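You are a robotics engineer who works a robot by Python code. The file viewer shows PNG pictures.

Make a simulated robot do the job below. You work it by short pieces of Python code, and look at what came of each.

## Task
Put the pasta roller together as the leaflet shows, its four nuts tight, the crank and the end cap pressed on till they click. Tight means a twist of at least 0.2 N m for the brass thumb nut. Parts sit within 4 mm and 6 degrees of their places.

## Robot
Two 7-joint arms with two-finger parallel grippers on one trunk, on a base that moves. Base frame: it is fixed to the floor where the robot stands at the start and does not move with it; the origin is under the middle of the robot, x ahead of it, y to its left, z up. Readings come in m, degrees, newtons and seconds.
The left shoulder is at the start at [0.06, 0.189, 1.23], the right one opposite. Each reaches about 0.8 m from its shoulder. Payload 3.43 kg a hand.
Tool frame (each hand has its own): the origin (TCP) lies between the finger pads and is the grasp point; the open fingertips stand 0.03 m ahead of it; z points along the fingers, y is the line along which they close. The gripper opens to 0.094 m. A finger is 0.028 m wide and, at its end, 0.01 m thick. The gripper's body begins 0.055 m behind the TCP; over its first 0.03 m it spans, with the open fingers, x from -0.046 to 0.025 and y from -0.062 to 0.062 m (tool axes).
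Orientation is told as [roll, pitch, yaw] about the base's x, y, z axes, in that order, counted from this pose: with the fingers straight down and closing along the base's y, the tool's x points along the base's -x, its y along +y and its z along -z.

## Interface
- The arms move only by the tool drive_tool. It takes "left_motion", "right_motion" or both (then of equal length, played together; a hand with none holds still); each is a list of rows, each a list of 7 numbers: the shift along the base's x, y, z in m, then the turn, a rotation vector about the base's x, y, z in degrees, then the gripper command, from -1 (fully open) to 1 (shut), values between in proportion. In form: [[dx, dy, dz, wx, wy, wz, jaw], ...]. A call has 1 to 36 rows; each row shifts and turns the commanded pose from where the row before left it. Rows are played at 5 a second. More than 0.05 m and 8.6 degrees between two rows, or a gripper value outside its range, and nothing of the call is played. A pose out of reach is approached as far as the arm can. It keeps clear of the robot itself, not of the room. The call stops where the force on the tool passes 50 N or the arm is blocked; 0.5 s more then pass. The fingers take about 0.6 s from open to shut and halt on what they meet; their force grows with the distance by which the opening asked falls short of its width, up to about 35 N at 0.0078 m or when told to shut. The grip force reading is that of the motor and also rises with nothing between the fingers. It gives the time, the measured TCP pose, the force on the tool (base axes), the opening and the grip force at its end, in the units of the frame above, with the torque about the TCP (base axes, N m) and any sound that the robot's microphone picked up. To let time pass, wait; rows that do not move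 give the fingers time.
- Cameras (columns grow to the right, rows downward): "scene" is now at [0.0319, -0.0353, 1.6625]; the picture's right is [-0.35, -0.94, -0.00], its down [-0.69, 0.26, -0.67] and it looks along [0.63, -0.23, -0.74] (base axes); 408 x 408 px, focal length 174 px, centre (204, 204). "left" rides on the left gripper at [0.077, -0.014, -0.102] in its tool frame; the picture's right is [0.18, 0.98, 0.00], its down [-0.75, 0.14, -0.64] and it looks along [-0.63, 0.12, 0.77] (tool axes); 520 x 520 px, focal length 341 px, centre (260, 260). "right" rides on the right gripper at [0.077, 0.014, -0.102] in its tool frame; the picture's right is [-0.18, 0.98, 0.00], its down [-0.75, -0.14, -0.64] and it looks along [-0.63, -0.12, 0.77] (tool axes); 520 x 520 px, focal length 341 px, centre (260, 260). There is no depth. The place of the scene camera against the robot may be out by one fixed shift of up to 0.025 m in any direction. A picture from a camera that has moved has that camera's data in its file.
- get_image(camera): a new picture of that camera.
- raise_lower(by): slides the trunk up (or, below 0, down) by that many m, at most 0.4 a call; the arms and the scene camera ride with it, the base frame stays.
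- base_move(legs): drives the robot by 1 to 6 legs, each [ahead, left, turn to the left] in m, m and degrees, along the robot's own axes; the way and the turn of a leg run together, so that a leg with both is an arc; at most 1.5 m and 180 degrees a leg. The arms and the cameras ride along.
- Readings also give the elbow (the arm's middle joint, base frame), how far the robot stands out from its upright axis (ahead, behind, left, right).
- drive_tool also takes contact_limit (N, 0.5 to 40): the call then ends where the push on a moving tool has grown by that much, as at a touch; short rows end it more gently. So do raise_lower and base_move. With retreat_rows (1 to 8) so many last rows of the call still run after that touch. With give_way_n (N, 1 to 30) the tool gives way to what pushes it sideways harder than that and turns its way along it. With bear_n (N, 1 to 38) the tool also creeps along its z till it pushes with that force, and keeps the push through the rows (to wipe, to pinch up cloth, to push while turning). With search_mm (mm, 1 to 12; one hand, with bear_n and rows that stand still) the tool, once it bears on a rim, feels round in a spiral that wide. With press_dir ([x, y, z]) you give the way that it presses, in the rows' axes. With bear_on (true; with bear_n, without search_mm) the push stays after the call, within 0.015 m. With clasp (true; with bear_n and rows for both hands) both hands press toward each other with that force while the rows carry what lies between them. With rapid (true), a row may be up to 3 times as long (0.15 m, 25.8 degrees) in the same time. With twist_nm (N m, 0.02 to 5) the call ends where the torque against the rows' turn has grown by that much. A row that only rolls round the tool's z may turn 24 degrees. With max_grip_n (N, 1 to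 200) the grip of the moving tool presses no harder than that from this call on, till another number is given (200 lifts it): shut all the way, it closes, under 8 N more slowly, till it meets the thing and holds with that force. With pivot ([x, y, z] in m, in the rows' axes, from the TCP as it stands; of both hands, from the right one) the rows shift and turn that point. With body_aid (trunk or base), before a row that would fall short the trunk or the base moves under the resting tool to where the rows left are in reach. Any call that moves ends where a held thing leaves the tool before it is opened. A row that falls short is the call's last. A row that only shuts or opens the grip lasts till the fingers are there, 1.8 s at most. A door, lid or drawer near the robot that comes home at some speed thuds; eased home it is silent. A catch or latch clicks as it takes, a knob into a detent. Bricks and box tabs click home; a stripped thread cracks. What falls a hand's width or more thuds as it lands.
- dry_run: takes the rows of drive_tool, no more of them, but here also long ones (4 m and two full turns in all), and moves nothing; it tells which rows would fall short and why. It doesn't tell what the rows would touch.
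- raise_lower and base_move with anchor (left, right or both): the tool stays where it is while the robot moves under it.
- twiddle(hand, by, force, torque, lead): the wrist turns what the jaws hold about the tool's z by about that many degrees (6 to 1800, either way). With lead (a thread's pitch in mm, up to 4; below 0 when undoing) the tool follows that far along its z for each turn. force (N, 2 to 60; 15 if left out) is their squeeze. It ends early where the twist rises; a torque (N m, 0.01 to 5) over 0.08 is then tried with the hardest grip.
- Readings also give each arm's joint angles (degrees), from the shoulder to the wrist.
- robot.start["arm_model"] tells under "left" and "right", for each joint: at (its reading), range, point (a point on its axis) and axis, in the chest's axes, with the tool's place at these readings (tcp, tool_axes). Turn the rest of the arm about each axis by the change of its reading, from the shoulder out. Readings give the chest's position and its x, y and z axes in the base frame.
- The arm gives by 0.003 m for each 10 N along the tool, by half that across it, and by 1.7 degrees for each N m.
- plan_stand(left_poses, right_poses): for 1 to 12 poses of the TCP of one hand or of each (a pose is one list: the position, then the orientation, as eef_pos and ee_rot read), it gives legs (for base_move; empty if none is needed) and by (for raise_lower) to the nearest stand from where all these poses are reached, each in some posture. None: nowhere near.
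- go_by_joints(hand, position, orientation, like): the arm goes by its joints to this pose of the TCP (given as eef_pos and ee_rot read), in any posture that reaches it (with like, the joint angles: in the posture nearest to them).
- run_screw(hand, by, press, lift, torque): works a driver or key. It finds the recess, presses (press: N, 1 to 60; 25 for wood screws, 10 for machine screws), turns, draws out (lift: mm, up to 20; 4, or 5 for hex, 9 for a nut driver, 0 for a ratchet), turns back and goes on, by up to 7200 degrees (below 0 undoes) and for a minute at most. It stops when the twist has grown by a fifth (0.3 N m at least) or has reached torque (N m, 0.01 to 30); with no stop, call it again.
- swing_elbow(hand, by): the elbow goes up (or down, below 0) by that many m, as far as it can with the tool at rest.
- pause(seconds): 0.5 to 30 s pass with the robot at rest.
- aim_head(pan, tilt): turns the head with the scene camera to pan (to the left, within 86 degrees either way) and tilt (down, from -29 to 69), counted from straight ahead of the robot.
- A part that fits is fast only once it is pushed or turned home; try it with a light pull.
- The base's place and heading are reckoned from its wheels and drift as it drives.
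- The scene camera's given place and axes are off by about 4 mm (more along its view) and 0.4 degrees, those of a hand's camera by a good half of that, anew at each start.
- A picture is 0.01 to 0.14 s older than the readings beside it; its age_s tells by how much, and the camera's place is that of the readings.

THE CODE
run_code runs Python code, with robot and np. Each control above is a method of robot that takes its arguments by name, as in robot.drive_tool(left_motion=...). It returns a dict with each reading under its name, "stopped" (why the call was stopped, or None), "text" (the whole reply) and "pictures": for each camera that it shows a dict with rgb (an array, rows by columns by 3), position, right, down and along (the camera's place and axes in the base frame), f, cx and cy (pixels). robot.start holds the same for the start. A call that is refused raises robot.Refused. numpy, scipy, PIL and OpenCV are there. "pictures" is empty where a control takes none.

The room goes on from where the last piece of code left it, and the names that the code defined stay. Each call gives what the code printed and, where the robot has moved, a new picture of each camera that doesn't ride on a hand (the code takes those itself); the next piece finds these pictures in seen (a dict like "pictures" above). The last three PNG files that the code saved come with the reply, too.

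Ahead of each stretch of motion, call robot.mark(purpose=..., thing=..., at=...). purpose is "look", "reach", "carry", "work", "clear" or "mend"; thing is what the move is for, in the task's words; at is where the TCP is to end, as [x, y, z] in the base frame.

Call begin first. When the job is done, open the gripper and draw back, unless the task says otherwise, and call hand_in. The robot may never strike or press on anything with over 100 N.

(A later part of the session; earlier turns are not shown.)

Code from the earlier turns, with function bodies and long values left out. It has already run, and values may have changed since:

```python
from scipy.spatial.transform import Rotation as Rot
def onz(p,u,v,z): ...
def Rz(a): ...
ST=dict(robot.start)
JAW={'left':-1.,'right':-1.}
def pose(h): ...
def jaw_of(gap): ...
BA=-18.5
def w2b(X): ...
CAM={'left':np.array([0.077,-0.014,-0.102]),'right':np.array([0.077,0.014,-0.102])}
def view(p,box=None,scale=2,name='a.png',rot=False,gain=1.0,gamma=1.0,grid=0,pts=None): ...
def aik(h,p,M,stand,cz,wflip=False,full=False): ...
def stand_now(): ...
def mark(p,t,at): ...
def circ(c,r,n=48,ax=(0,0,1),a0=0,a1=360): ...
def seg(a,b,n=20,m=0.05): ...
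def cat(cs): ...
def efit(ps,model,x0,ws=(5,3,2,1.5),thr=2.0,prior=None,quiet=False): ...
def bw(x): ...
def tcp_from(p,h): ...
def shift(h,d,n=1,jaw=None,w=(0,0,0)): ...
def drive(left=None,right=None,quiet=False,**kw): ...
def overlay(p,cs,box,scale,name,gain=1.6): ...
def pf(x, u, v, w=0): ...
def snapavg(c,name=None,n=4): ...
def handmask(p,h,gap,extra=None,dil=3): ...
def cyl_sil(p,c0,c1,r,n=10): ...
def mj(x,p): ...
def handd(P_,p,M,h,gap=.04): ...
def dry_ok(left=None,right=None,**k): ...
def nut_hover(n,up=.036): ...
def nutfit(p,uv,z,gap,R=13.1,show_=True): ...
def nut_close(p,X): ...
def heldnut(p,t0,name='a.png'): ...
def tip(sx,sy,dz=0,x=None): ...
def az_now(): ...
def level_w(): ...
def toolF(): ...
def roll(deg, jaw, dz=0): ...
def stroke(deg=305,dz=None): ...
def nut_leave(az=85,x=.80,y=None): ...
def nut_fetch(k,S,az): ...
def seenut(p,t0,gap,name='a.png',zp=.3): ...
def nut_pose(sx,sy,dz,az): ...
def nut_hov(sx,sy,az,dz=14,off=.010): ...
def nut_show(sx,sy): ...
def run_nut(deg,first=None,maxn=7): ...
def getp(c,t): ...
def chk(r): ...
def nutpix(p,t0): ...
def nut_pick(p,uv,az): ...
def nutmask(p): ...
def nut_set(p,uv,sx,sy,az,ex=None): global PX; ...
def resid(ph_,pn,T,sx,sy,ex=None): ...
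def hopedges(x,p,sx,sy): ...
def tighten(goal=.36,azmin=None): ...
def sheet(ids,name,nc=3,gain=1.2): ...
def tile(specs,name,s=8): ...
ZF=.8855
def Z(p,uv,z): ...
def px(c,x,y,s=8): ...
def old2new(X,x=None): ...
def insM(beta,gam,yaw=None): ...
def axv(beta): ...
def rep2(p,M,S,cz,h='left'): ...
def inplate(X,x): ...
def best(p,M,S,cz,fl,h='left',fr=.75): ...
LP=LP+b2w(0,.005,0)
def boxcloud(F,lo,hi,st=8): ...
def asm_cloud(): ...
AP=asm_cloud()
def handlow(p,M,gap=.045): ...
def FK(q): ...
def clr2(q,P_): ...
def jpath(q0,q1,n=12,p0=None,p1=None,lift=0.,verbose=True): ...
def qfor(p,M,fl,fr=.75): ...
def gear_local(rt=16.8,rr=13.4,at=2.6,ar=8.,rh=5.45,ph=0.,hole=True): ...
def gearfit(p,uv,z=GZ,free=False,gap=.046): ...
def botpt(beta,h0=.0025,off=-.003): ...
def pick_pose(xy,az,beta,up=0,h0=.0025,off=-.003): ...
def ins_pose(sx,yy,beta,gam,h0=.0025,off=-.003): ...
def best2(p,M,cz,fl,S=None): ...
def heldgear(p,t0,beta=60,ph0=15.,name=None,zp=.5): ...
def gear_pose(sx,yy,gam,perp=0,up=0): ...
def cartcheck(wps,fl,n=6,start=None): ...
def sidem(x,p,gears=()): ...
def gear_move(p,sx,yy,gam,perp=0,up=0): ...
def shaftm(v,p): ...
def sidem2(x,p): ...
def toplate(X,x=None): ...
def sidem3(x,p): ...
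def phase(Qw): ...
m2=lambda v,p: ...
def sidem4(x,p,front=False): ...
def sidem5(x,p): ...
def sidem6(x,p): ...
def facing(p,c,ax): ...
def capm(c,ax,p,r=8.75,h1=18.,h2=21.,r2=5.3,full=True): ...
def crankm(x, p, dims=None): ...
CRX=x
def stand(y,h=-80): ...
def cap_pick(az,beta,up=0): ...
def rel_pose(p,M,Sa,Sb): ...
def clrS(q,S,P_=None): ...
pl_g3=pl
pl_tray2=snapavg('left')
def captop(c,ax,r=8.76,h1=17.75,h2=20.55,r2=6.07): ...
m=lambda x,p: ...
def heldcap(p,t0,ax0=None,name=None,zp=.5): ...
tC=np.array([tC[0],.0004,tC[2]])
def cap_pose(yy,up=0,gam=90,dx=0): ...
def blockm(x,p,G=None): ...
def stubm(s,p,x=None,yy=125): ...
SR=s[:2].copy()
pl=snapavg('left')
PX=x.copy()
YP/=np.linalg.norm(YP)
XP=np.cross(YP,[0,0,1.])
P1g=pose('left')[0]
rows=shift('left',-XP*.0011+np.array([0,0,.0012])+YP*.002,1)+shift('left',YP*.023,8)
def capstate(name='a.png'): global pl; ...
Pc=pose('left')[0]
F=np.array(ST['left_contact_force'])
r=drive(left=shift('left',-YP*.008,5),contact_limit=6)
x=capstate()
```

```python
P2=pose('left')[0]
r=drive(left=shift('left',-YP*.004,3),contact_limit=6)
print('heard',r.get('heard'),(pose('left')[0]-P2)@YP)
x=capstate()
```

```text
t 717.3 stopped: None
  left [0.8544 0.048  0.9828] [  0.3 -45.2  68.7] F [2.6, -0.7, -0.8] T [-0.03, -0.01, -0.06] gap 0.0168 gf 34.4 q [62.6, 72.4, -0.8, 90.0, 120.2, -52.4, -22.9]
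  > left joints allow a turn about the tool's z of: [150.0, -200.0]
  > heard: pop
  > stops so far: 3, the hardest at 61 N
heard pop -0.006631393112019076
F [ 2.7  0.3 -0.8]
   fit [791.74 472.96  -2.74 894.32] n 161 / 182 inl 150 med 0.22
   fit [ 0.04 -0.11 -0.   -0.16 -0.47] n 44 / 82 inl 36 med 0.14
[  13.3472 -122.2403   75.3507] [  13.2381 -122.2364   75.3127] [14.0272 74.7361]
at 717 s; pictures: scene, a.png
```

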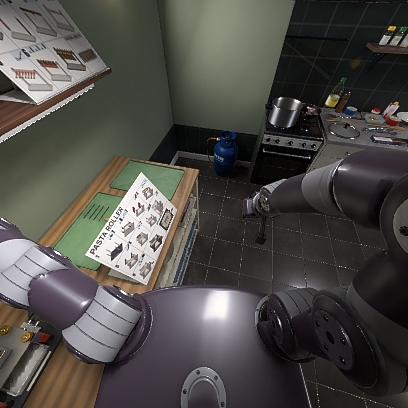

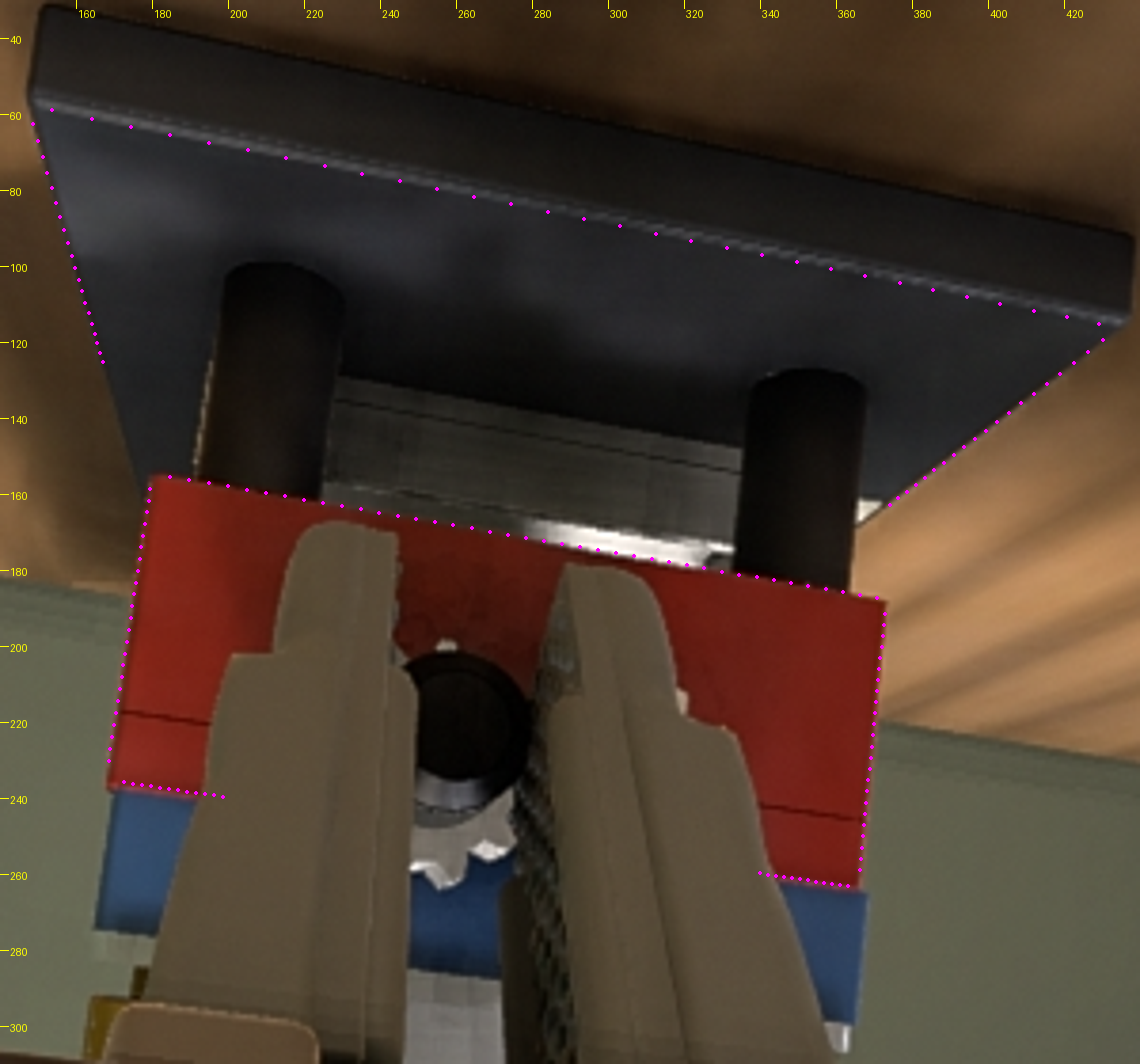

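```python
mark('mend','end cap',pose('left')[0]+YP*.010)
r=chk(drive(left=shift('left',-YP*.009+XP*.0006,2)))
x=capstate()
view(pl,(220,180,300,280),10,'b.png',gain=2,grid=10)
```

```text
t 718.1 stopped: None
  left [0.8522 0.0393 0.9818] [  0.4 -45.   68.7] F [0.1, 0.3, 0.4] T [0.03, 0.02, 0.02] gap 0.0168 gf 35.2 q [61.5, 72.8, -1.0, 89.3, 121.6, -53.0, -23.3]
  > left joints allow a turn about the tool's z of: [150.0, -200.0]
  > stops so far: 3, the hardest at 61 N
F [-0.   0.3  0.4]
   fit [791.24 473.38  -2.52 893.44] n 144 / 182 inl 127 med 0.17
   fit [ 0.09 -0.14  0.   -0.32 -0.6 ] n 42 / 82 inl 36 med 0.13
[  12.3579 -131.5286   75.445 ] [  12.2137 -131.5306   75.3541] [14.0272 74.7361]
at 718 s; pictures: scene, a.png, b.png
```

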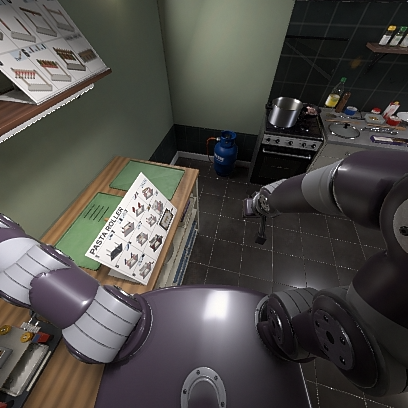

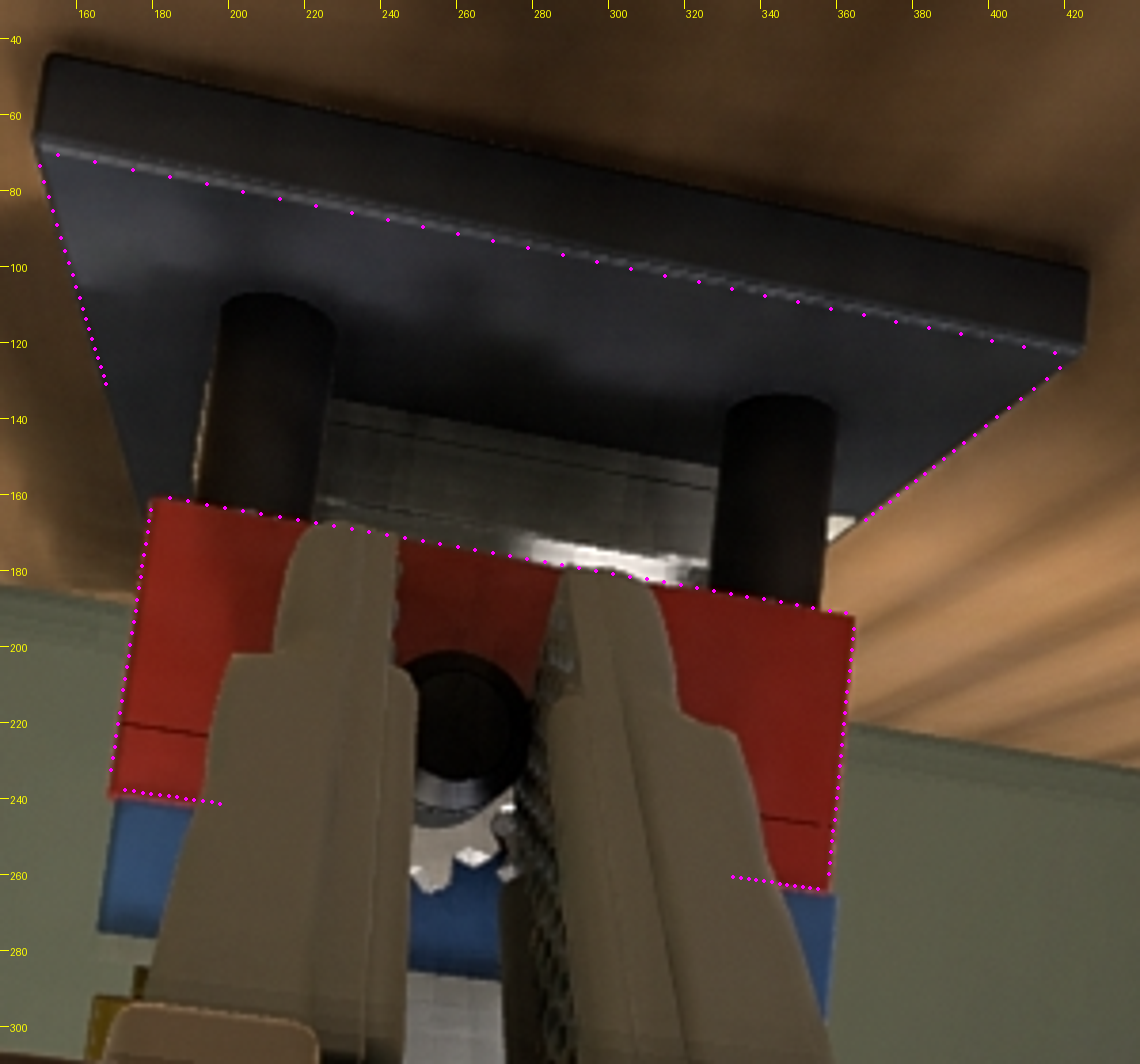

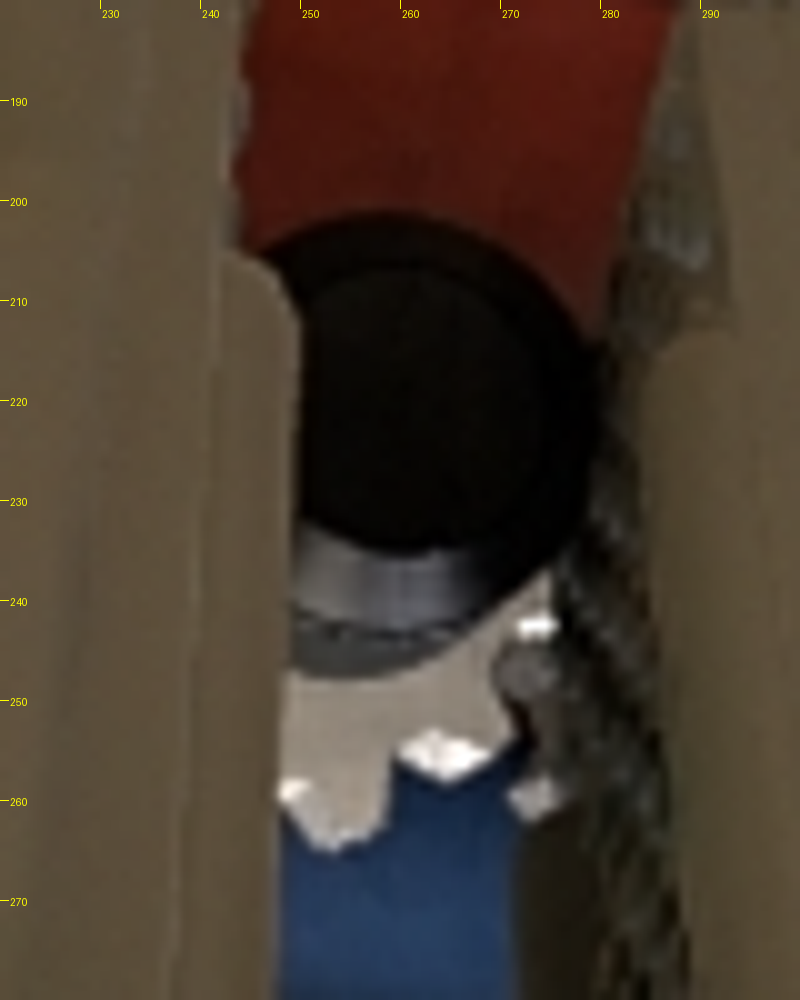

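```python
rows=shift('left',XP*.0014+np.array([0,0,-.0003])+YP*.001,1)+shift('left',YP*.026,9)
r=drive(left=rows,contact_limit=6);print('heard',r.get('heard'))
x=capstate();a,B=tcp_from(pl,'left');yy=-toplate(a+B@tC,x)[1]
if yy<116:
    r=drive(left=shift('left',YP*.013,7),contact_limit=25);print('heard',r.get('heard'));x=capstate()
```

```text
t 720.5 stopped: stopped in row 9 (left hand): the force on the tool changed by as much as was asked; the commanded pose now lies on the row's line, as far along as the tool got
  left [0.8608 0.0555 0.9803] [  0.4 -45.   68.7] F [-0.4, -1.7, -0.7] T [-0.01, -0.01, 0.04] gap 0.0168 gf 35.1 q [63.9, 72.3, -0.5, 89.8, 119.3, -52.0, -23.2]
  > left joints allow a turn about the tool's z of: [150.0, -200.0]
  > stops so far: 3, the hardest at 61 N
  > stopped in row 9 (left hand): the force on the tool changed by as much as was asked; the commanded pose now lies on the row's line, as far along as the tool got
heard None
F [ 0.2 -1.7 -0.7]
   fit [790.76 472.95  -2.86 894.2 ] n 166 / 182 inl 157 med 0.18
   fit [ 0.07 -0.15 -0.03 -0.41 -0.49] n 42 / 82 inl 35 med 0.14
[  15.3182 -113.1464   75.016 ] [  15.1681 -113.1122   74.9505] [14.0272 74.7361]
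t 722.0 stopped: None
  left [0.8617 0.0569 0.9816] [  0.2 -44.7  68.8] F [-10.4, -23.1, -1.6] T [-0.25, 0.11, 0.01] gap 0.0168 gf 35.2 q [65.0, 71.7, -0.2, 90.2, 118.6, -50.9, -23.3]
  > left joints allow a turn about the tool's z of: [150.0, -200.0]
  > heard: snap
  > stops so far: 3, the hardest at 61 N
heard snap
F [ -1.3 -25.3  -1.6]
   fit [791.06 472.85  -2.72 894.02] n 166 / 182 inl 148 med 0.2
   fit [-0.03 -0.04  0.05 -0.08 -0.29] n 41 / 82 inl 33 med 0.19
[  15.6022 -111.6791   75.1893] [  15.5624 -111.7333   75.224 ] [14.0272 74.7361]
at 722 s; pictures: scene, a.png
```

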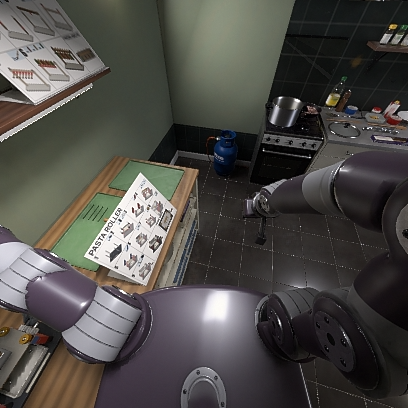

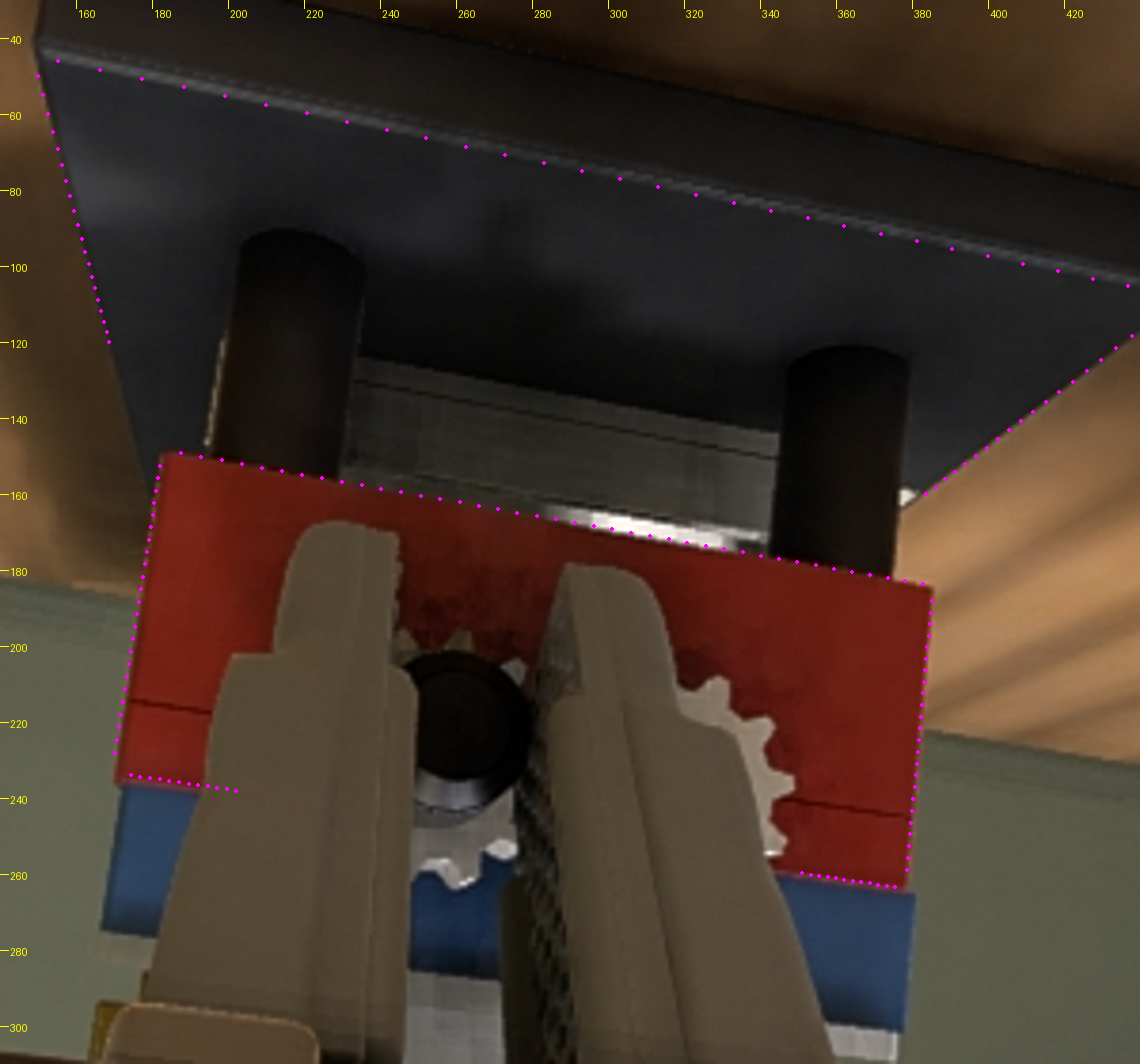

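```python
Pc=pose('left')[0];mark('work','end cap',Pc-YP*.002)
r=drive(left=shift('left',-YP*.011,3)+shift('left',-YP*.0035,3)+shift('left',[0,0,0],2))
print('heard',r.get('heard'),(pose('left')[0]-Pc)@YP)
x=capstate()
```

```text
t 723.8 stopped: None
  left [0.8628 0.0552 0.9807] [  0.6 -45.   68.5] F [1.0, 2.0, 1.2] T [-0.02, 0.03, -0.09] gap 0.0168 gf 34.8 q [63.9, 72.3, -0.3, 89.4, 119.5, -52.1, -23.5]
  > left joints allow a turn about the tool's z of: [150.0, -200.0]
  > stops so far: 3, the hardest at 61 N
heard None -0.0011827941582646234
F [0.2 2.2 1.2]
   fit [791.87 473.07  -2.72 894.16] n 166 / 182 inl 149 med 0.23
   fit [-0.07 -0.06  0.18 -0.   -0.2 ] n 42 / 82 inl 35 med 0.16
[  15.6792 -113.3218   75.196 ] [  15.6247 -113.5053   75.2704] [14.0272 74.7361]
at 724 s; pictures: scene, a.png
```

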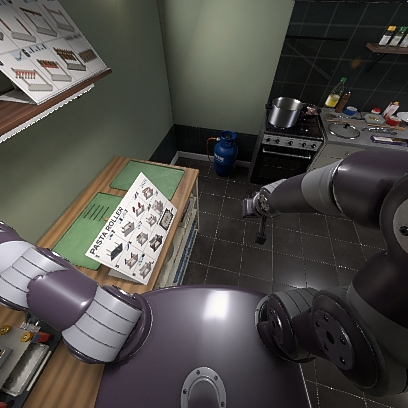

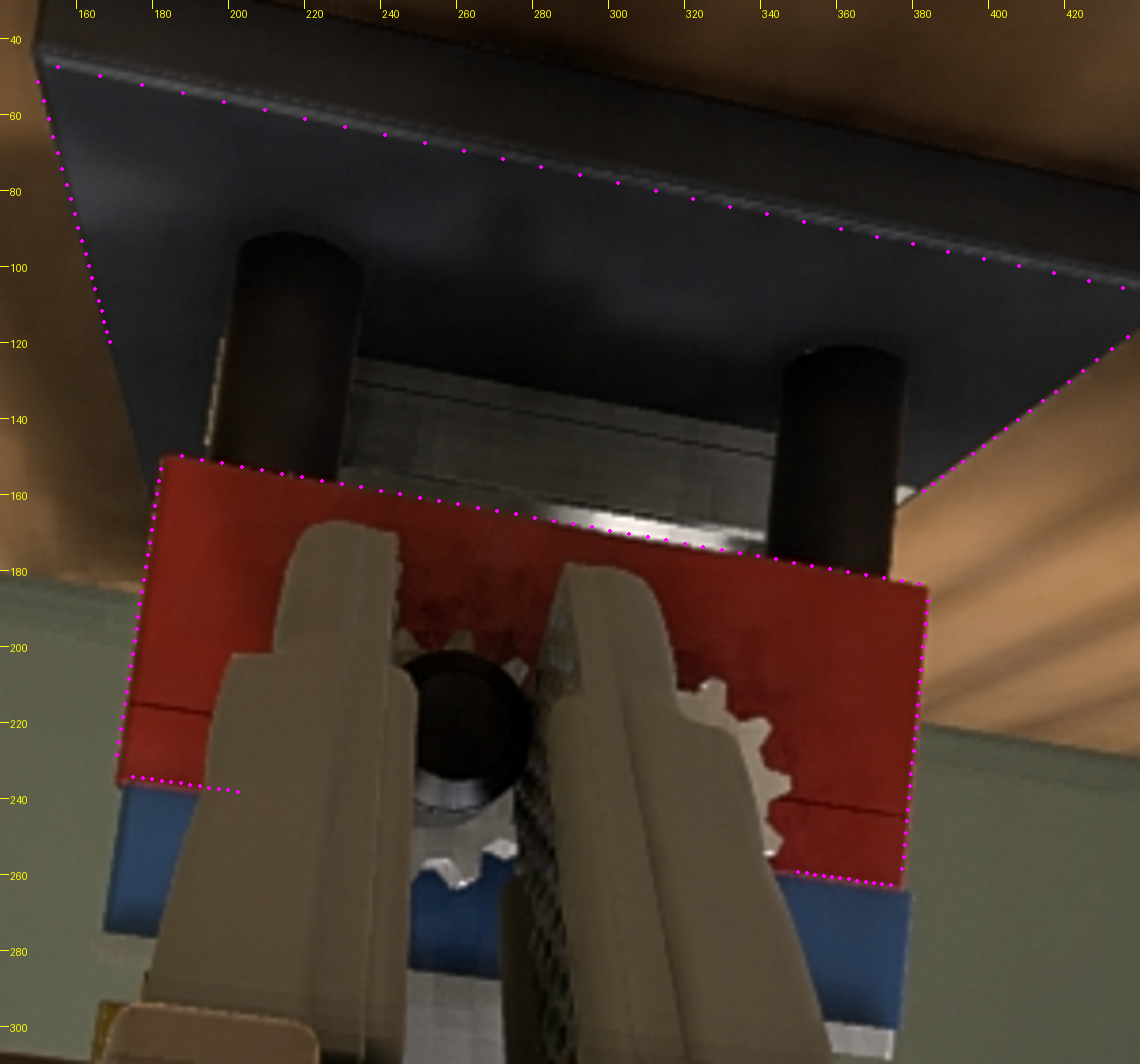

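```python
pl_cap=pl;PX=x.copy()
p_=pl_tray2;handmask(p_,'left',.035,dil=1)
def crank_pts(o,R,p,D,hubface=True):
    # o: centre of the bore face; R columns: axis (bore->handle), arm direction (hub->handle), third. D: rh,Lh,throw,rk,k0,k1,ta,wa
    rh,Lh,T,rk,k0,k1,ta,wa=D;F=lambda u,v,w=0:o+R@np.array([u,v,w])/1000;ax=R[:,0]
    f0=facing(p,F(0,0),ax);f1=facing(p,F(k1,T),ax);s=np.sign((p['position']-o)@R[:,2])
    cs=cyl_sil(p,F(1,0),F(Lh-7,0),rh/1000,12)+[circ(F(0,0),rh/1000,16,ax,f0-70,f0+70),circ(F(16,0),rh/1000,10,ax,f0-50,f0+50),circ(F(Lh,0),rh/1000,8,ax,f0-25,f0+25)]
    cs+=cyl_sil(p,F(k0+3,T),F(k1-1,T),rk/1000,16)+[circ(F(k1,T),rk/1000,12,ax,f1-70,f1+70)]
    cs+=[seg(F(Lh-ta,12,s*wa),F(Lh-ta,T-5,s*wa),16),seg(F(Lh,12,s*wa),F(Lh,T-12,s*wa),16)]
    return cat(cs)
CD=np.array([10,30.,56,10,35,73.5,5,7.])
def crankm2(x,p):
    D=np.r_[x[3:10],7.];return crank_pts(bw([x[0],x[1],ZF*1000-.8+D[0]]),Rz(BA+x[2]),p,D)
x0=np.r_[CRX[:3],CD[:7]]
overlay(p_,crankm2(x0,p_),(270,25,430,150),7,'a.png',1.1)
xx=efit(p_,crankm2,x0,ws=(4,2.5,1.5,1.2),prior=[0,0,0,0,0,0,1,1,0,.5]);overlay(p_,crankm2(xx,p_),(270,25,430,150),7,'b.png',1.1)
```

```text
fit [ 740.34 -173.85   -1.31    9.45   30.17   54.63   10.09   35.     74.09    4.68] n 118 / 134 inl 98 med 0.17
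at 724 s; pictures: a.png, b.png
```

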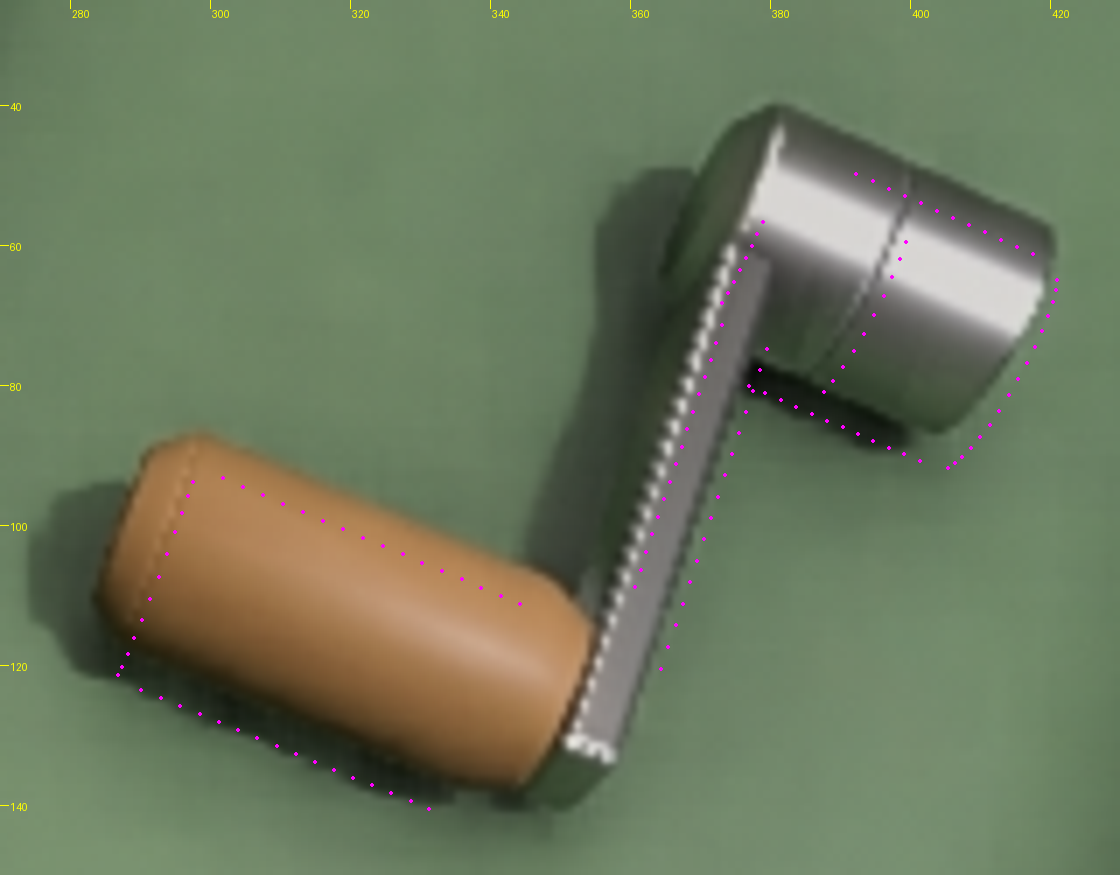

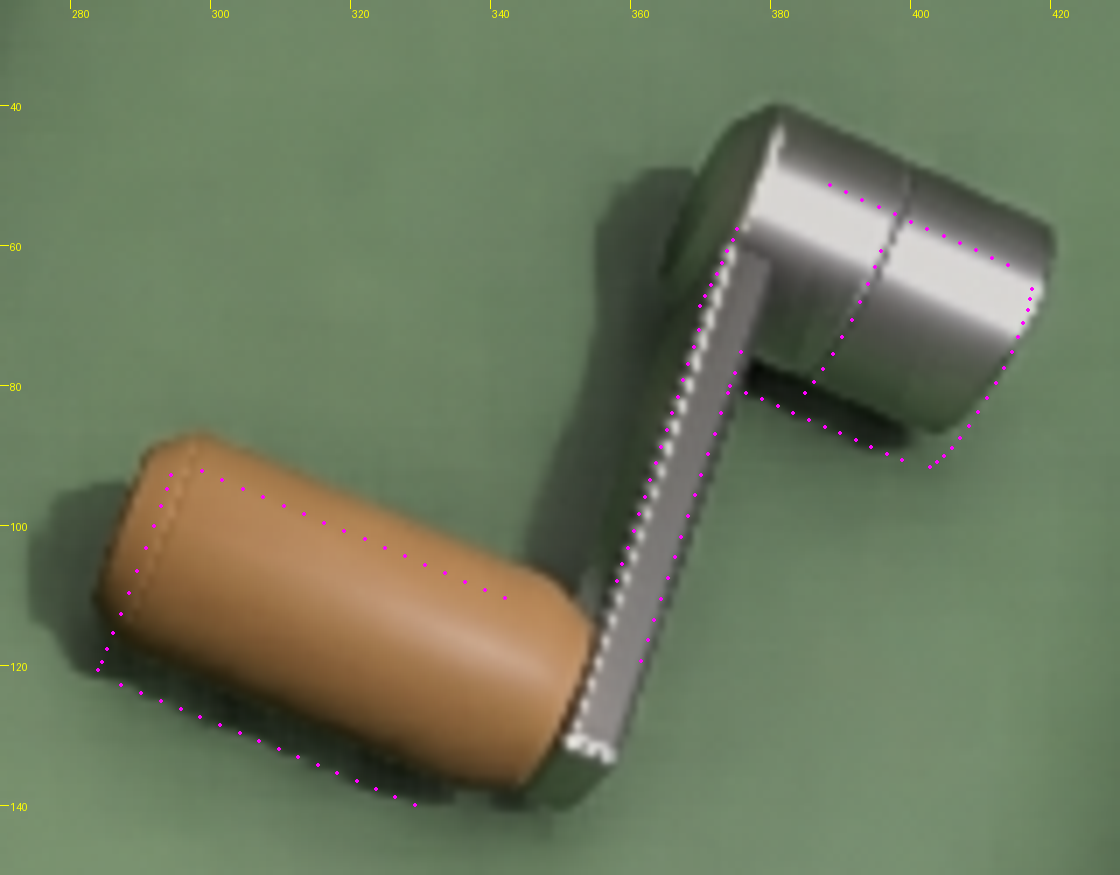

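```python
x0=np.r_[740.2,-178.6,-1.5,10,30,56,10,35,73,5]
xx=efit(p_,crankm2,x0,ws=(2,1.5,1.2),prior=[0,0,0,0,0,0,0,1,0,.5]);overlay(p_,crankm2(xx,p_),(270,25,430,150),7,'b.png',1.1)
CRX=xx.copy();CD=np.r_[xx[3:10],7.]
cz=ST['chest position'][2]
def crank_frame(x): return bw([x[0],x[1],ZF*1000-.5+CD[0]]),Rz(BA+x[2])
def gripM(tilt,camside):
    # tool axes in the crank's frame; tilt>0: fingers point toward the bore side; camside +1: camera on the handle's end side
    t=np.radians(tilt);z=np.array([-np.sin(t),0,-np.cos(t)]);x=camside*np.array([np.cos(t),0,-np.sin(t)]);return np.stack([x,np.cross(z,x),z],1)
def crank_tool(o,R,tilt,cs,u=54,tip=7.):
    G=gripM(tilt,cs);M=R@G;low=.0291*np.cos(np.radians(tilt))+.014*abs(np.sin(np.radians(tilt)))
    c=o+R@np.array([u,CD[2],0])/1000;dist=(low-tip/1000)/np.cos(np.radians(tilt));return c-M[:,2]*dist,M
def ins_frame(yy,th=0,up=0,x=None,s=(-15,74.5)):
    x=PX if x is None else x;R=Rz(BA+x[2]-90)@Rot.from_rotvec([-np.radians(th),0,0]).as_matrix();return pf(x,s[0],-yy,s[1]+up),R
o,R=crank_frame(CRX)
for cs in(1,-1):
  for tilt in(0,10,20):
    p,M=crank_tool(o,R,tilt,cs);print('cs',cs,'tilt',tilt,'hl',{k:round(float(v),3) for k,v in handd(LP,p,M,'left').items()},'low %.3f'%handlow(p,M))
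    for y in(.2,.15,.1,.05): print('    pick',y,best2(p,M,cz,False,stand(y)),best2(p,M,cz,True,stand(y)))
    p,M=crank_tool(*ins_frame(112),tilt,cs);print('    ins',best2(p,M,cz,False),best2(p,M,cz,True),{k:round(float(v),3) for k,v in handd(AP,p,M,'left',.02).items()})
    p=p+ins_frame(112,90)[1]@[0,CD[2]/1000,0]-ins_frame(112)[1]@[0,CD[2]/1000,0];print('    down',toplate(p).round(),best2(p,M,cz,False),best2(p,M,cz,True),{k:round(float(v),3) for k,v in handd(AP,p,M,'left',.02).items()},'hl %.3f'%min(handd(LP,p,M,'left').values()))
```

```text
fit [ 739.86 -178.04   -1.87   10.16   30.44   55.34    9.33   35.     73.77    4.72] n 133 / 134 inl 127 med 0.11
cs 1 tilt 0 hl {'fing': 0.131, 'body': 0.129, 'cam': 0.239} low 0.887
    pick 0.2 ([(0.071, 7), (0.087, 12), (0.096, 3)], [45, 77, 17, 43, 0, 43, -147]) None
    pick 0.15 ([(0.078, 10), (0.099, 17), (0.109, 1)], [50, 68, 29, 45, 0, 38, -152]) None
    pick 0.1 ([(0.085, 13), (0.104, 15), (0.115, 15)], [55, 62, 35, 49, 0, 34, -157]) None
    pick 0.05 ([(0.092, 9), (0.11, 9), (0.12, 9)], [61, 59, 36, 55, 0, 30, -163]) None
    ins ([(0.198, 12), (0.206, 22), (0.206, 29)], [80, 43, 42, 62, 0, 33, 87]) None {'fing': 0.028, 'body': 0.037, 'cam': 0.145}
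    down [ -15. -166.   41.] ([(0.161, 24), (0.167, 37), (0.167, 28)], [80, 46, 42, 74, 0, 18, 87]) None {'fing': 0.028, 'body': 0.015, 'cam': 0.114} hl 0.165
cs 1 tilt 10 hl {'fing': 0.131, 'body': 0.146, 'cam': 0.252} low 0.887
    pick 0.2 None None
    pick 0.15 ([(0.091, 2), (0.095, 3), (0.091, 3)], [52, 89, -5, 54, 6, 52, -157]) None
    pick 0.1 ([(0.102, 5), (0.114, 8), (0.107, 3)], [57, 79, 8, 56, 5, 47, -162]) None
    pick 0.05 ([(0.105, 5), (0.121, 5), (0.128, 5)], [62, 71, 21, 52, 4, 46, -167]) None
    ins ([(0.178, 12), (0.186, 20), (0.186, 27)], [75, 43, 42, 62, -18, 35, 107]) ([(0.186, 3), (0.186, 4), (0.186, 6)], [75, 53, 20, 79, 160, -30, -70]) {'fing': 0.027, 'body': 0.054, 'cam': 0.158}
    down [ -15. -170.   43.] ([(0.132, 24), (0.138, 34), (0.138, 29)], [75, 46, 43, 73, -29, 21, 120]) ([(0.134, 6), (0.138, 14), (0.138, 26)], [75, 48, 39, 76, 150, -20, -58]) {'fing': 0.037, 'body': 0.027, 'cam': 0.128} hl 0.146
cs 1 tilt 20 hl {'fing': 0.132, 'body': 0.163, 'cam': 0.262} low 0.887
    pick 0.2 None None
    pick 0.15 None None
    pick 0.1 None None
    pick 0.05 None None
    ins ([(0.158, 9), (0.166, 16), (0.168, 21)], [70, 47, 38, 64, -32, 39, 124]) ([(0.154, 11), (0.165, 16), (0.168, 21)], [70, 45, 41, 60, 148, -40, -57]) {'fing': 0.028, 'body': 0.07, 'cam': 0.165}
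    down [ -15. -175.   44.] ([(0.106, 19), (0.113, 26), (0.115, 3)], [69, 49, 41, 72, -45, 29, 140]) ([(0.106, 19), (0.113, 29), (0.115, 3)], [69, 49, 41, 72, 135, -29, -40]) {'fing': 0.039, 'body': 0.041, 'cam': 0.142} hl 0.132
cs -1 tilt 0 hl {'fing': 0.131, 'body': 0.145, 'cam': 0.097} low 0.887
    pick 0.2 ([(0.071, 7), (0.087, 12), (0.096, 3)], [45, 77, 17, 43, 0, 43, 33]) None
    pick 0.15 ([(0.078, 10), (0.099, 17), (0.109, 1)], [50, 68, 29, 45, 0, 38, 28]) None
    pick 0.1 ([(0.085, 13), (0.104, 21), (0.115, 27)], [55, 62, 35, 49, 0, 34, 23]) None
    pick 0.05 ([(0.092, 16), (0.11, 25), (0.12, 29)], [61, 59, 36, 55, 0, 30, 17]) None
    ins ([(0.198, 12), (0.206, 22), (0.206, 29)], [80, 43, 42, 62, 0, 33, -93]) None {'fing': 0.028, 'body': 0.051, 'cam': 0.052}
    down [ -15. -166.   41.] ([(0.161, 24), (0.167, 37), (0.167, 28)], [80, 46, 42, 74, 0, 18, -93]) None {'fing': 0.028, 'body': 0.021, 'cam': -0.002} hl 0.151
cs -1 tilt 10 hl {'fing': 0.131, 'body': 0.16, 'cam': 0.125} low 0.887
    pick 0.2 None None
    pick 0.15 ([(0.091, 2), (0.095, 3), (0.091, 3)], [52, 89, -5, 54, 6, 52, 23]) None
    pick 0.1 ([(0.102, 5), (0.114, 8), (0.107, 3)], [57, 79, 8, 56, 5, 47, 18]) None
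    pick 0.05 ([(0.105, 5), (0.121, 9), (0.128, 12)], [62, 71, 21, 52, 4, 46, 13]) None
    ins ([(0.178, 12), (0.186, 20), (0.186, 27)], [75, 43, 42, 62, -18, 35, -73]) ([(0.186, 3), (0.186, 4), (0.186, 6)], [75, 53, 20, 79, 160, -30, 110]) {'fing': 0.027, 'body': 0.066, 'cam': 0.068}
    down [ -15. -170.   43.] ([(0.132, 24), (0.138, 34), (0.138, 29)], [75, 46, 43, 73, -29, 21, -60]) ([(0.134, 6), (0.138, 14), (0.138, 26)], [75, 48, 39, 76, 150, -20, 122]) {'fing': 0.037, 'body': 0.035, 'cam': 0.014} hl 0.135
cs -1 tilt 20 hl {'fing': 0.132, 'body': 0.175, 'cam': 0.146} low 0.887
    pick 0.2 None None
    pick 0.15 None None
    pick 0.1 None None
    pick 0.05 None None
    ins ([(0.158, 9), (0.166, 16), (0.168, 21)], [70, 47, 38, 64, -32, 39, -56]) ([(0.154, 11), (0.165, 16), (0.168, 21)], [70, 45, 41, 60, 148, -40, 123]) {'fing': 0.028, 'body': 0.081, 'cam': 0.085}
    down [ -15. -175.   44.] ([(0.106, 19), (0.113, 26), (0.115, 3)], [69, 49, 41, 72, -45, 29, -40]) ([(0.106, 19), (0.113, 29), (0.115, 3)], [69, 49, 41, 72, 135, -29, 140]) {'fing': 0.039, 'body': 0.05, 'cam': 0.036} hl 0.125
at 724 s; pictures: b.png
```

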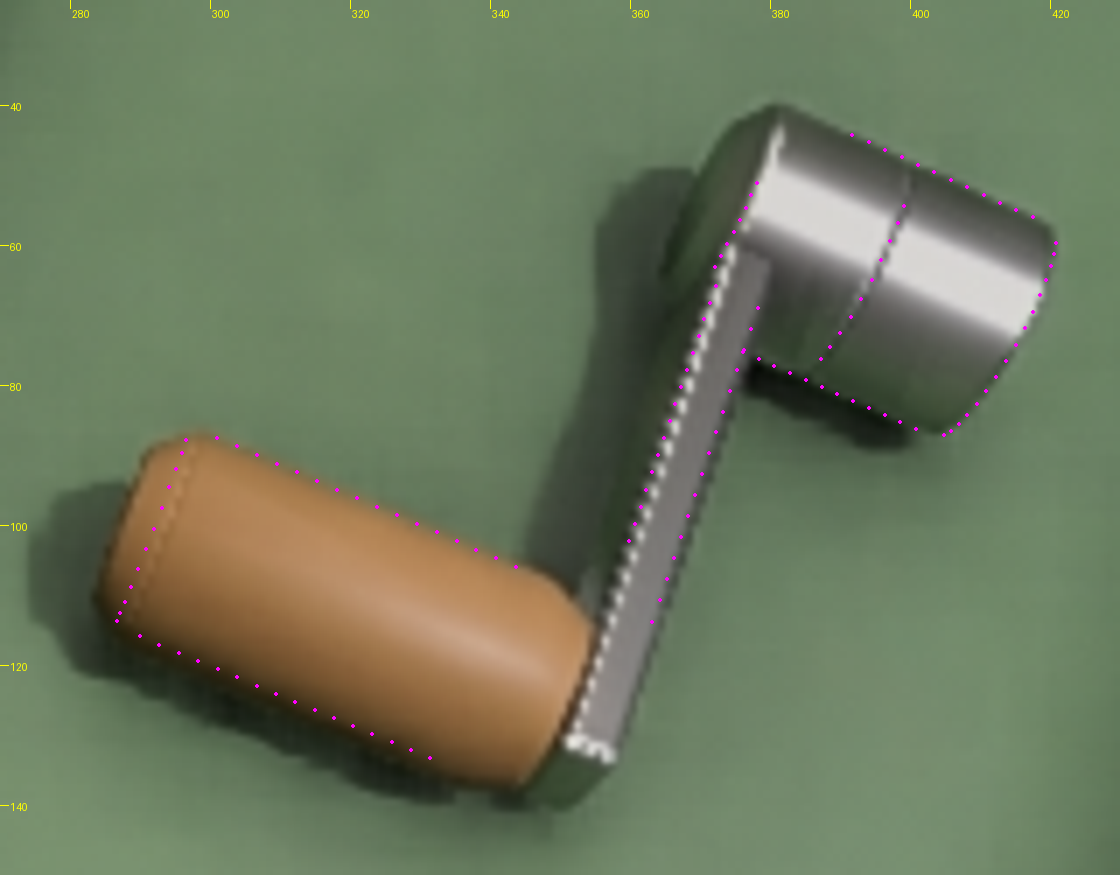

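```python
CD[3]=9.45
def down_pose(yy,th,t0,t1,u=57,tip=7.,x=None,s=(-15,74.5)):
    """hand keeps upright while the crank turns by th; the handle rolls deeper into the fingers"""
    o,R0_=ins_frame(yy,0,0,x,s);_,R1=ins_frame(yy,th,0,x,s);p,M=crank_tool(o,R0_,t0,-1,u,tip);c0=o+R0_@np.array([u,CD[2],0])/1000;c1=o+R1@np.array([u,CD[2],0])/1000
    pc=M.T@(c0-p);M1=R0_@gripM(t0+(t1-t0)*th/90,-1);return c1-M1@pc+np.array([0,0,-1])*CD[3]/1000*np.radians(th),M1
o,R=crank_frame(CRX)
for t1 in(10,15,20):
    p,M=down_pose(113,90,10,t1);print(t1,toplate(p).round(),{k:round(float(v),3) for k,v in handd(AP,p,M,'left',.02).items()},'hl',{k:round(float(v),3) for k,v in handd(LP,p,M,'left',.02).items()},'low %.3f'%handlow(p,M,.02))
for dz in(0,.05):
  for y in(.15,.1,.05,0):
    print('dz',dz,'y',y)
    for nm,(p,M) in dict(pick8=crank_tool(o,R,8,-1,57),pick12=crank_tool(o,R,12,-1,57),hov=crank_tool(*ins_frame(140,0,20),10,-1,57),ins=down_pose(113,0,10,20),down=down_pose(113,90,10,20)).items():
        print('   ',nm,best2(p,M,cz+dz,False,stand(y)))
A_=np.array([toplate(X) for X in AP]);print(A_.min(0),A_.max(0));sel=A_[A_[:,2]>104];print(sel[:,1].min(),[ (round(z),round(sel[(sel[:,2]>z)][:,1].min())) for z in(105,115,125,135,145) if (sel[:,2]>z).any()])
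```

```text
10 [ -15. -174.   28.] {'fing': 0.038, 'body': 0.033, 'cam': 0.003} hl {'fing': 0.213, 'body': 0.138, 'cam': 0.235} low 0.891
15 [ -15. -176.   28.] {'fing': 0.038, 'body': 0.04, 'cam': 0.015} hl {'fing': 0.21, 'body': 0.134, 'cam': 0.223} low 0.889
20 [ -15. -178.   27.] {'fing': 0.038, 'body': 0.047, 'cam': 0.027} hl {'fing': 0.204, 'body': 0.132, 'cam': 0.211} low 0.888
dz 0 y 0.15
    pick8 ([(0.087, 3), (0.095, 5), (0.099, 6)], [52, 82, 8, 47, 5, 50, 23])
    pick12 None
    hov ([(0.162, 11), (0.172, 20), (0.172, 9)], [94, 46, 35, 62, -17, 35, -93])
    ins ([(0.152, 11), (0.172, 19), (0.18, 25)], [97, 49, 37, 56, -16, 36, -96])
    down ([(0.082, 23), (0.097, 30), (0.107, 33)], [94, 51, 47, 60, -52, 25, -59])
dz 0 y 0.1
    pick8 ([(0.098, 5), (0.11, 8), (0.12, 11)], [57, 73, 20, 48, 4, 47, 18])
    pick12 ([(0.103, 3), (0.105, 4), (0.098, 4)], [57, 85, -2, 57, 5, 51, 17])
    hov ([(0.155, 9), (0.169, 17), (0.172, 23)], [99, 48, 37, 55, -15, 38, -100])
    ins ([(0.143, 10), (0.164, 16), (0.174, 22)], [102, 53, 36, 49, -15, 39, -104])
    down ([(0.076, 24), (0.094, 28), (0.104, 27)], [101, 55, 41, 60, -51, 24, -67])
dz 0 y 0.05
    pick8 ([(0.101, 6), (0.119, 11), (0.132, 15)], [62, 68, 27, 50, 3, 44, 14])
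    pick12 ([(0.106, 3), (0.114, 5), (0.12, 7)], [63, 75, 16, 51, 4, 50, 12])
    hov ([(0.153, 9), (0.166, 16), (0.167, 4)], [105, 55, 26, 56, -14, 39, -107])
    ins ([(0.135, 8), (0.155, 14), (0.153, 2)], [107, 61, 25, 49, -13, 41, -110])
    down ([(0.07, 22), (0.087, 22), (0.096, 22)], [107, 59, 37, 56, -45, 25, -78])
dz 0 y 0
    pick8 ([(0.103, 7), (0.124, 13), (0.139, 18)], [68, 65, 30, 51, 2, 42, 9])
    pick12 ([(0.109, 4), (0.121, 7), (0.128, 10)], [68, 71, 21, 52, 3, 48, 8])
    hov ([(0.145, 7), (0.158, 12), (0.159, 4)], [110, 62, 19, 50, -12, 43, -114])
    ins ([(0.118, 5), (0.139, 10), (0.14, 6)], [112, 72, 11, 47, -12, 45, -117])
    down ([(0.06, 17), (0.076, 17), (0.087, 17)], [112, 64, 35, 47, -38, 27, -92])
dz 0.05 y 0.15
    pick8 ([(0.087, 3), (0.091, 4), (0.091, 2)], [52, 96, -1, 41, 5, 51, 23])
    pick12 None
    hov ([(0.166, 14), (0.172, 22), (0.172, 28)], [94, 52, 40, 53, -18, 33, -92])
    ins ([(0.163, 14), (0.176, 22), (0.184, 28)], [97, 58, 36, 51, -18, 33, -95])
    down ([(0.088, 26), (0.103, 33), (0.11, 3)], [94, 65, 36, 61, -59, 22, -51])
dz 0.05 y 0.1
    pick8 ([(0.098, 5), (0.114, 9), (0.119, 7)], [57, 86, 11, 45, 4, 46, 18])
    pick12 ([(0.099, 2), (0.099, 2), (0.097, 1)], [57, 94, 0, 43, 5, 53, 17])
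    hov ([(0.162, 13), (0.172, 22), (0.172, 11)], [99, 58, 29, 56, -17, 33, -98])
    ins ([(0.153, 12), (0.171, 20), (0.178, 3)], [102, 63, 29, 49, -16, 35, -102])
    down ([(0.082, 26), (0.097, 28), (0.105, 28)], [101, 67, 36, 55, -54, 23, -63])
dz 0.05 y 0.05
    pick8 ([(0.101, 6), (0.119, 11), (0.132, 15)], [62, 78, 24, 41, 3, 44, 14])
    pick12 ([(0.106, 3), (0.118, 6), (0.118, 5)], [63, 89, 5, 49, 4, 49, 12])
    hov ([(0.155, 10), (0.169, 18), (0.172, 6)], [105, 62, 28, 49, -15, 37, -106])
    ins ([(0.138, 9), (0.161, 16), (0.169, 2)], [107, 70, 23, 44, -14, 39, -110])
    down ([(0.074, 22), (0.088, 22), (0.098, 22)], [107, 70, 34, 49, -47, 24, -76])
dz 0.05 y 0
    pick8 ([(0.103, 7), (0.124, 13), (0.14, 18)], [68, 75, 30, 42, 2, 42, 9])
    pick12 ([(0.109, 4), (0.121, 7), (0.132, 10)], [68, 82, 19, 44, 3, 48, 8])
    hov ([(0.148, 8), (0.159, 13), (0.166, 17)], [110, 69, 23, 41, -13, 42, -113])
    ins ([(0.122, 6), (0.139, 10), (0.149, 6)], [112, 80, 14, 36, -12, 45, -117])
    down ([(0.064, 17), (0.078, 17), (0.087, 17)], [112, 76, 30, 42, -39, 27, -91])
[ -72.396  -124.1555   -7.1559] [ 75.9157 122.9651 135.8441]
-95.20493897749382 [(105, -95), (115, -95), (125, -45), (135, -45)]
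at 724 s; pictures: none, as the robot has not moved
```

```python
SK=stand(.08);S0=stand_now()
o,R=crank_frame(CRX);pk,Mk=crank_tool(o,R,8,-1,57,6.5);phk=pk+np.array([0,0,.07])
ph,Mh=rel_pose(phk,Mk,SK,S0);qh=qfor(ph,Mh,False);print(w2b(ph),qh.round(),best2(ph,Mh,cz,False))
p0,M0=pose('left');pa=p0-M0[:,2]*.045;qa=np.array(ST['left_joint angles']);qa=min((q for m,q in aik('left',pa,M0,S0,cz,wflip=True,full=True) if m>2),key=lambda q:abs(q-qa).sum());print(qa.round())
oo=jpath(qa,qh,8,p0=pa,p1=ph,lift=.01)
for y in(.33,.25,.16,.08): 
    p,M=rel_pose(ph,Mh,S0,stand(y));print(y,round(clrS(qh,stand(y)),3),round(min(handd(LP,p,M,'left').values()),3),round(handlow(p,M),3))
j2=jaw_of(.0245);JK=jaw_of(.036)
wps=[(pa,M0,j2)]+[(p,M,JK) for p,M in oo[:-1]]+[(ph,Mh,JK)]
JAW['left']=j2;dry_ok(left=wps,step=.045,astep=8.4);JAW['left']=1.
```

```text
[0.8147 0.1258 0.9894] [59. 61. 17. 62.  4. 47. 17.] ([(0.159, 4), (0.164, 7), (0.166, 10)], [59, 59, 23, 58, 4, 48, 17])
[ 59.  66.   3.  87. 126. -56. -27.]
  0.12 [0.865 0.261 1.008] arm-leaf 0.130 hand-leaf 0.148 hand-asm 0.060 arm-asm 0.170 low 0.971
  0.25 [0.912 0.213 1.009] arm-leaf 0.136 hand-leaf 0.169 hand-asm 0.121 arm-asm 0.188 low 0.968
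  0.38 [0.933 0.158 1.012] arm-leaf 0.141 hand-leaf 0.182 hand-asm 0.156 arm-asm 0.209 low 0.968
  0.50 [0.93  0.11  1.011] arm-leaf 0.147 hand-leaf 0.180 hand-asm 0.190 arm-asm 0.226 low 0.967
  0.62 [0.907 0.079 1.006] arm-leaf 0.152 hand-leaf 0.155 hand-asm 0.209 arm-asm 0.237 low 0.963
  0.75 [0.873 0.07  0.998] arm-leaf 0.157 hand-leaf 0.131 hand-asm 0.215 arm-asm 0.240 low 0.957
  0.88 [0.84  0.087 0.99 ] arm-leaf 0.161 hand-leaf 0.111 hand-asm 0.199 arm-asm 0.237 low 0.954
  1.00 [0.815 0.126 0.989] arm-leaf 0.165 hand-leaf 0.098 hand-asm 0.175 arm-asm 0.229 low 0.958
0.33 0.162 0.095 0.958
0.25 0.162 0.095 0.958
0.16 0.163 0.095 0.958
0.08 0.163 0.095 0.958
20 rows; every row is in reach
at 724 s; pictures: scene
```

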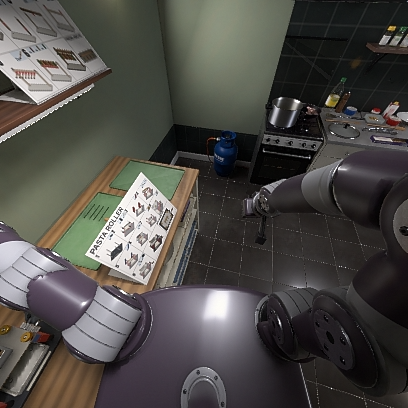

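```python
for uv in((150,128),(195,168)): print(w2b(onz(pl_g3,*uv,.883)))
for p,M in oo: print(max(w2b(p+M@np.array(v))[0] for v in[(.014,.03,.03),(.014,-.03,.03),(-.014,.03,.03),(-.014,-.03,.03),(.025,.062,-.055),(.025,-.062,-.055),(-.046,.062,-.055),(-.046,-.062,-.055)]).round(3),(w2b(p+M@CAM['left'])[0]+.03).round(3))
view(pl_g3,None,2,'a.png',gain=1.5,grid=40)
```

```text
[1.0918 0.6262 0.883 ]
[0.9879 0.6159 0.883 ]
0.912 0.867
0.955 0.881
0.977 0.877
0.97 0.861
0.947 0.837
0.92 0.813
0.891 0.794
0.87 0.782
at 724 s; pictures: a.png
```

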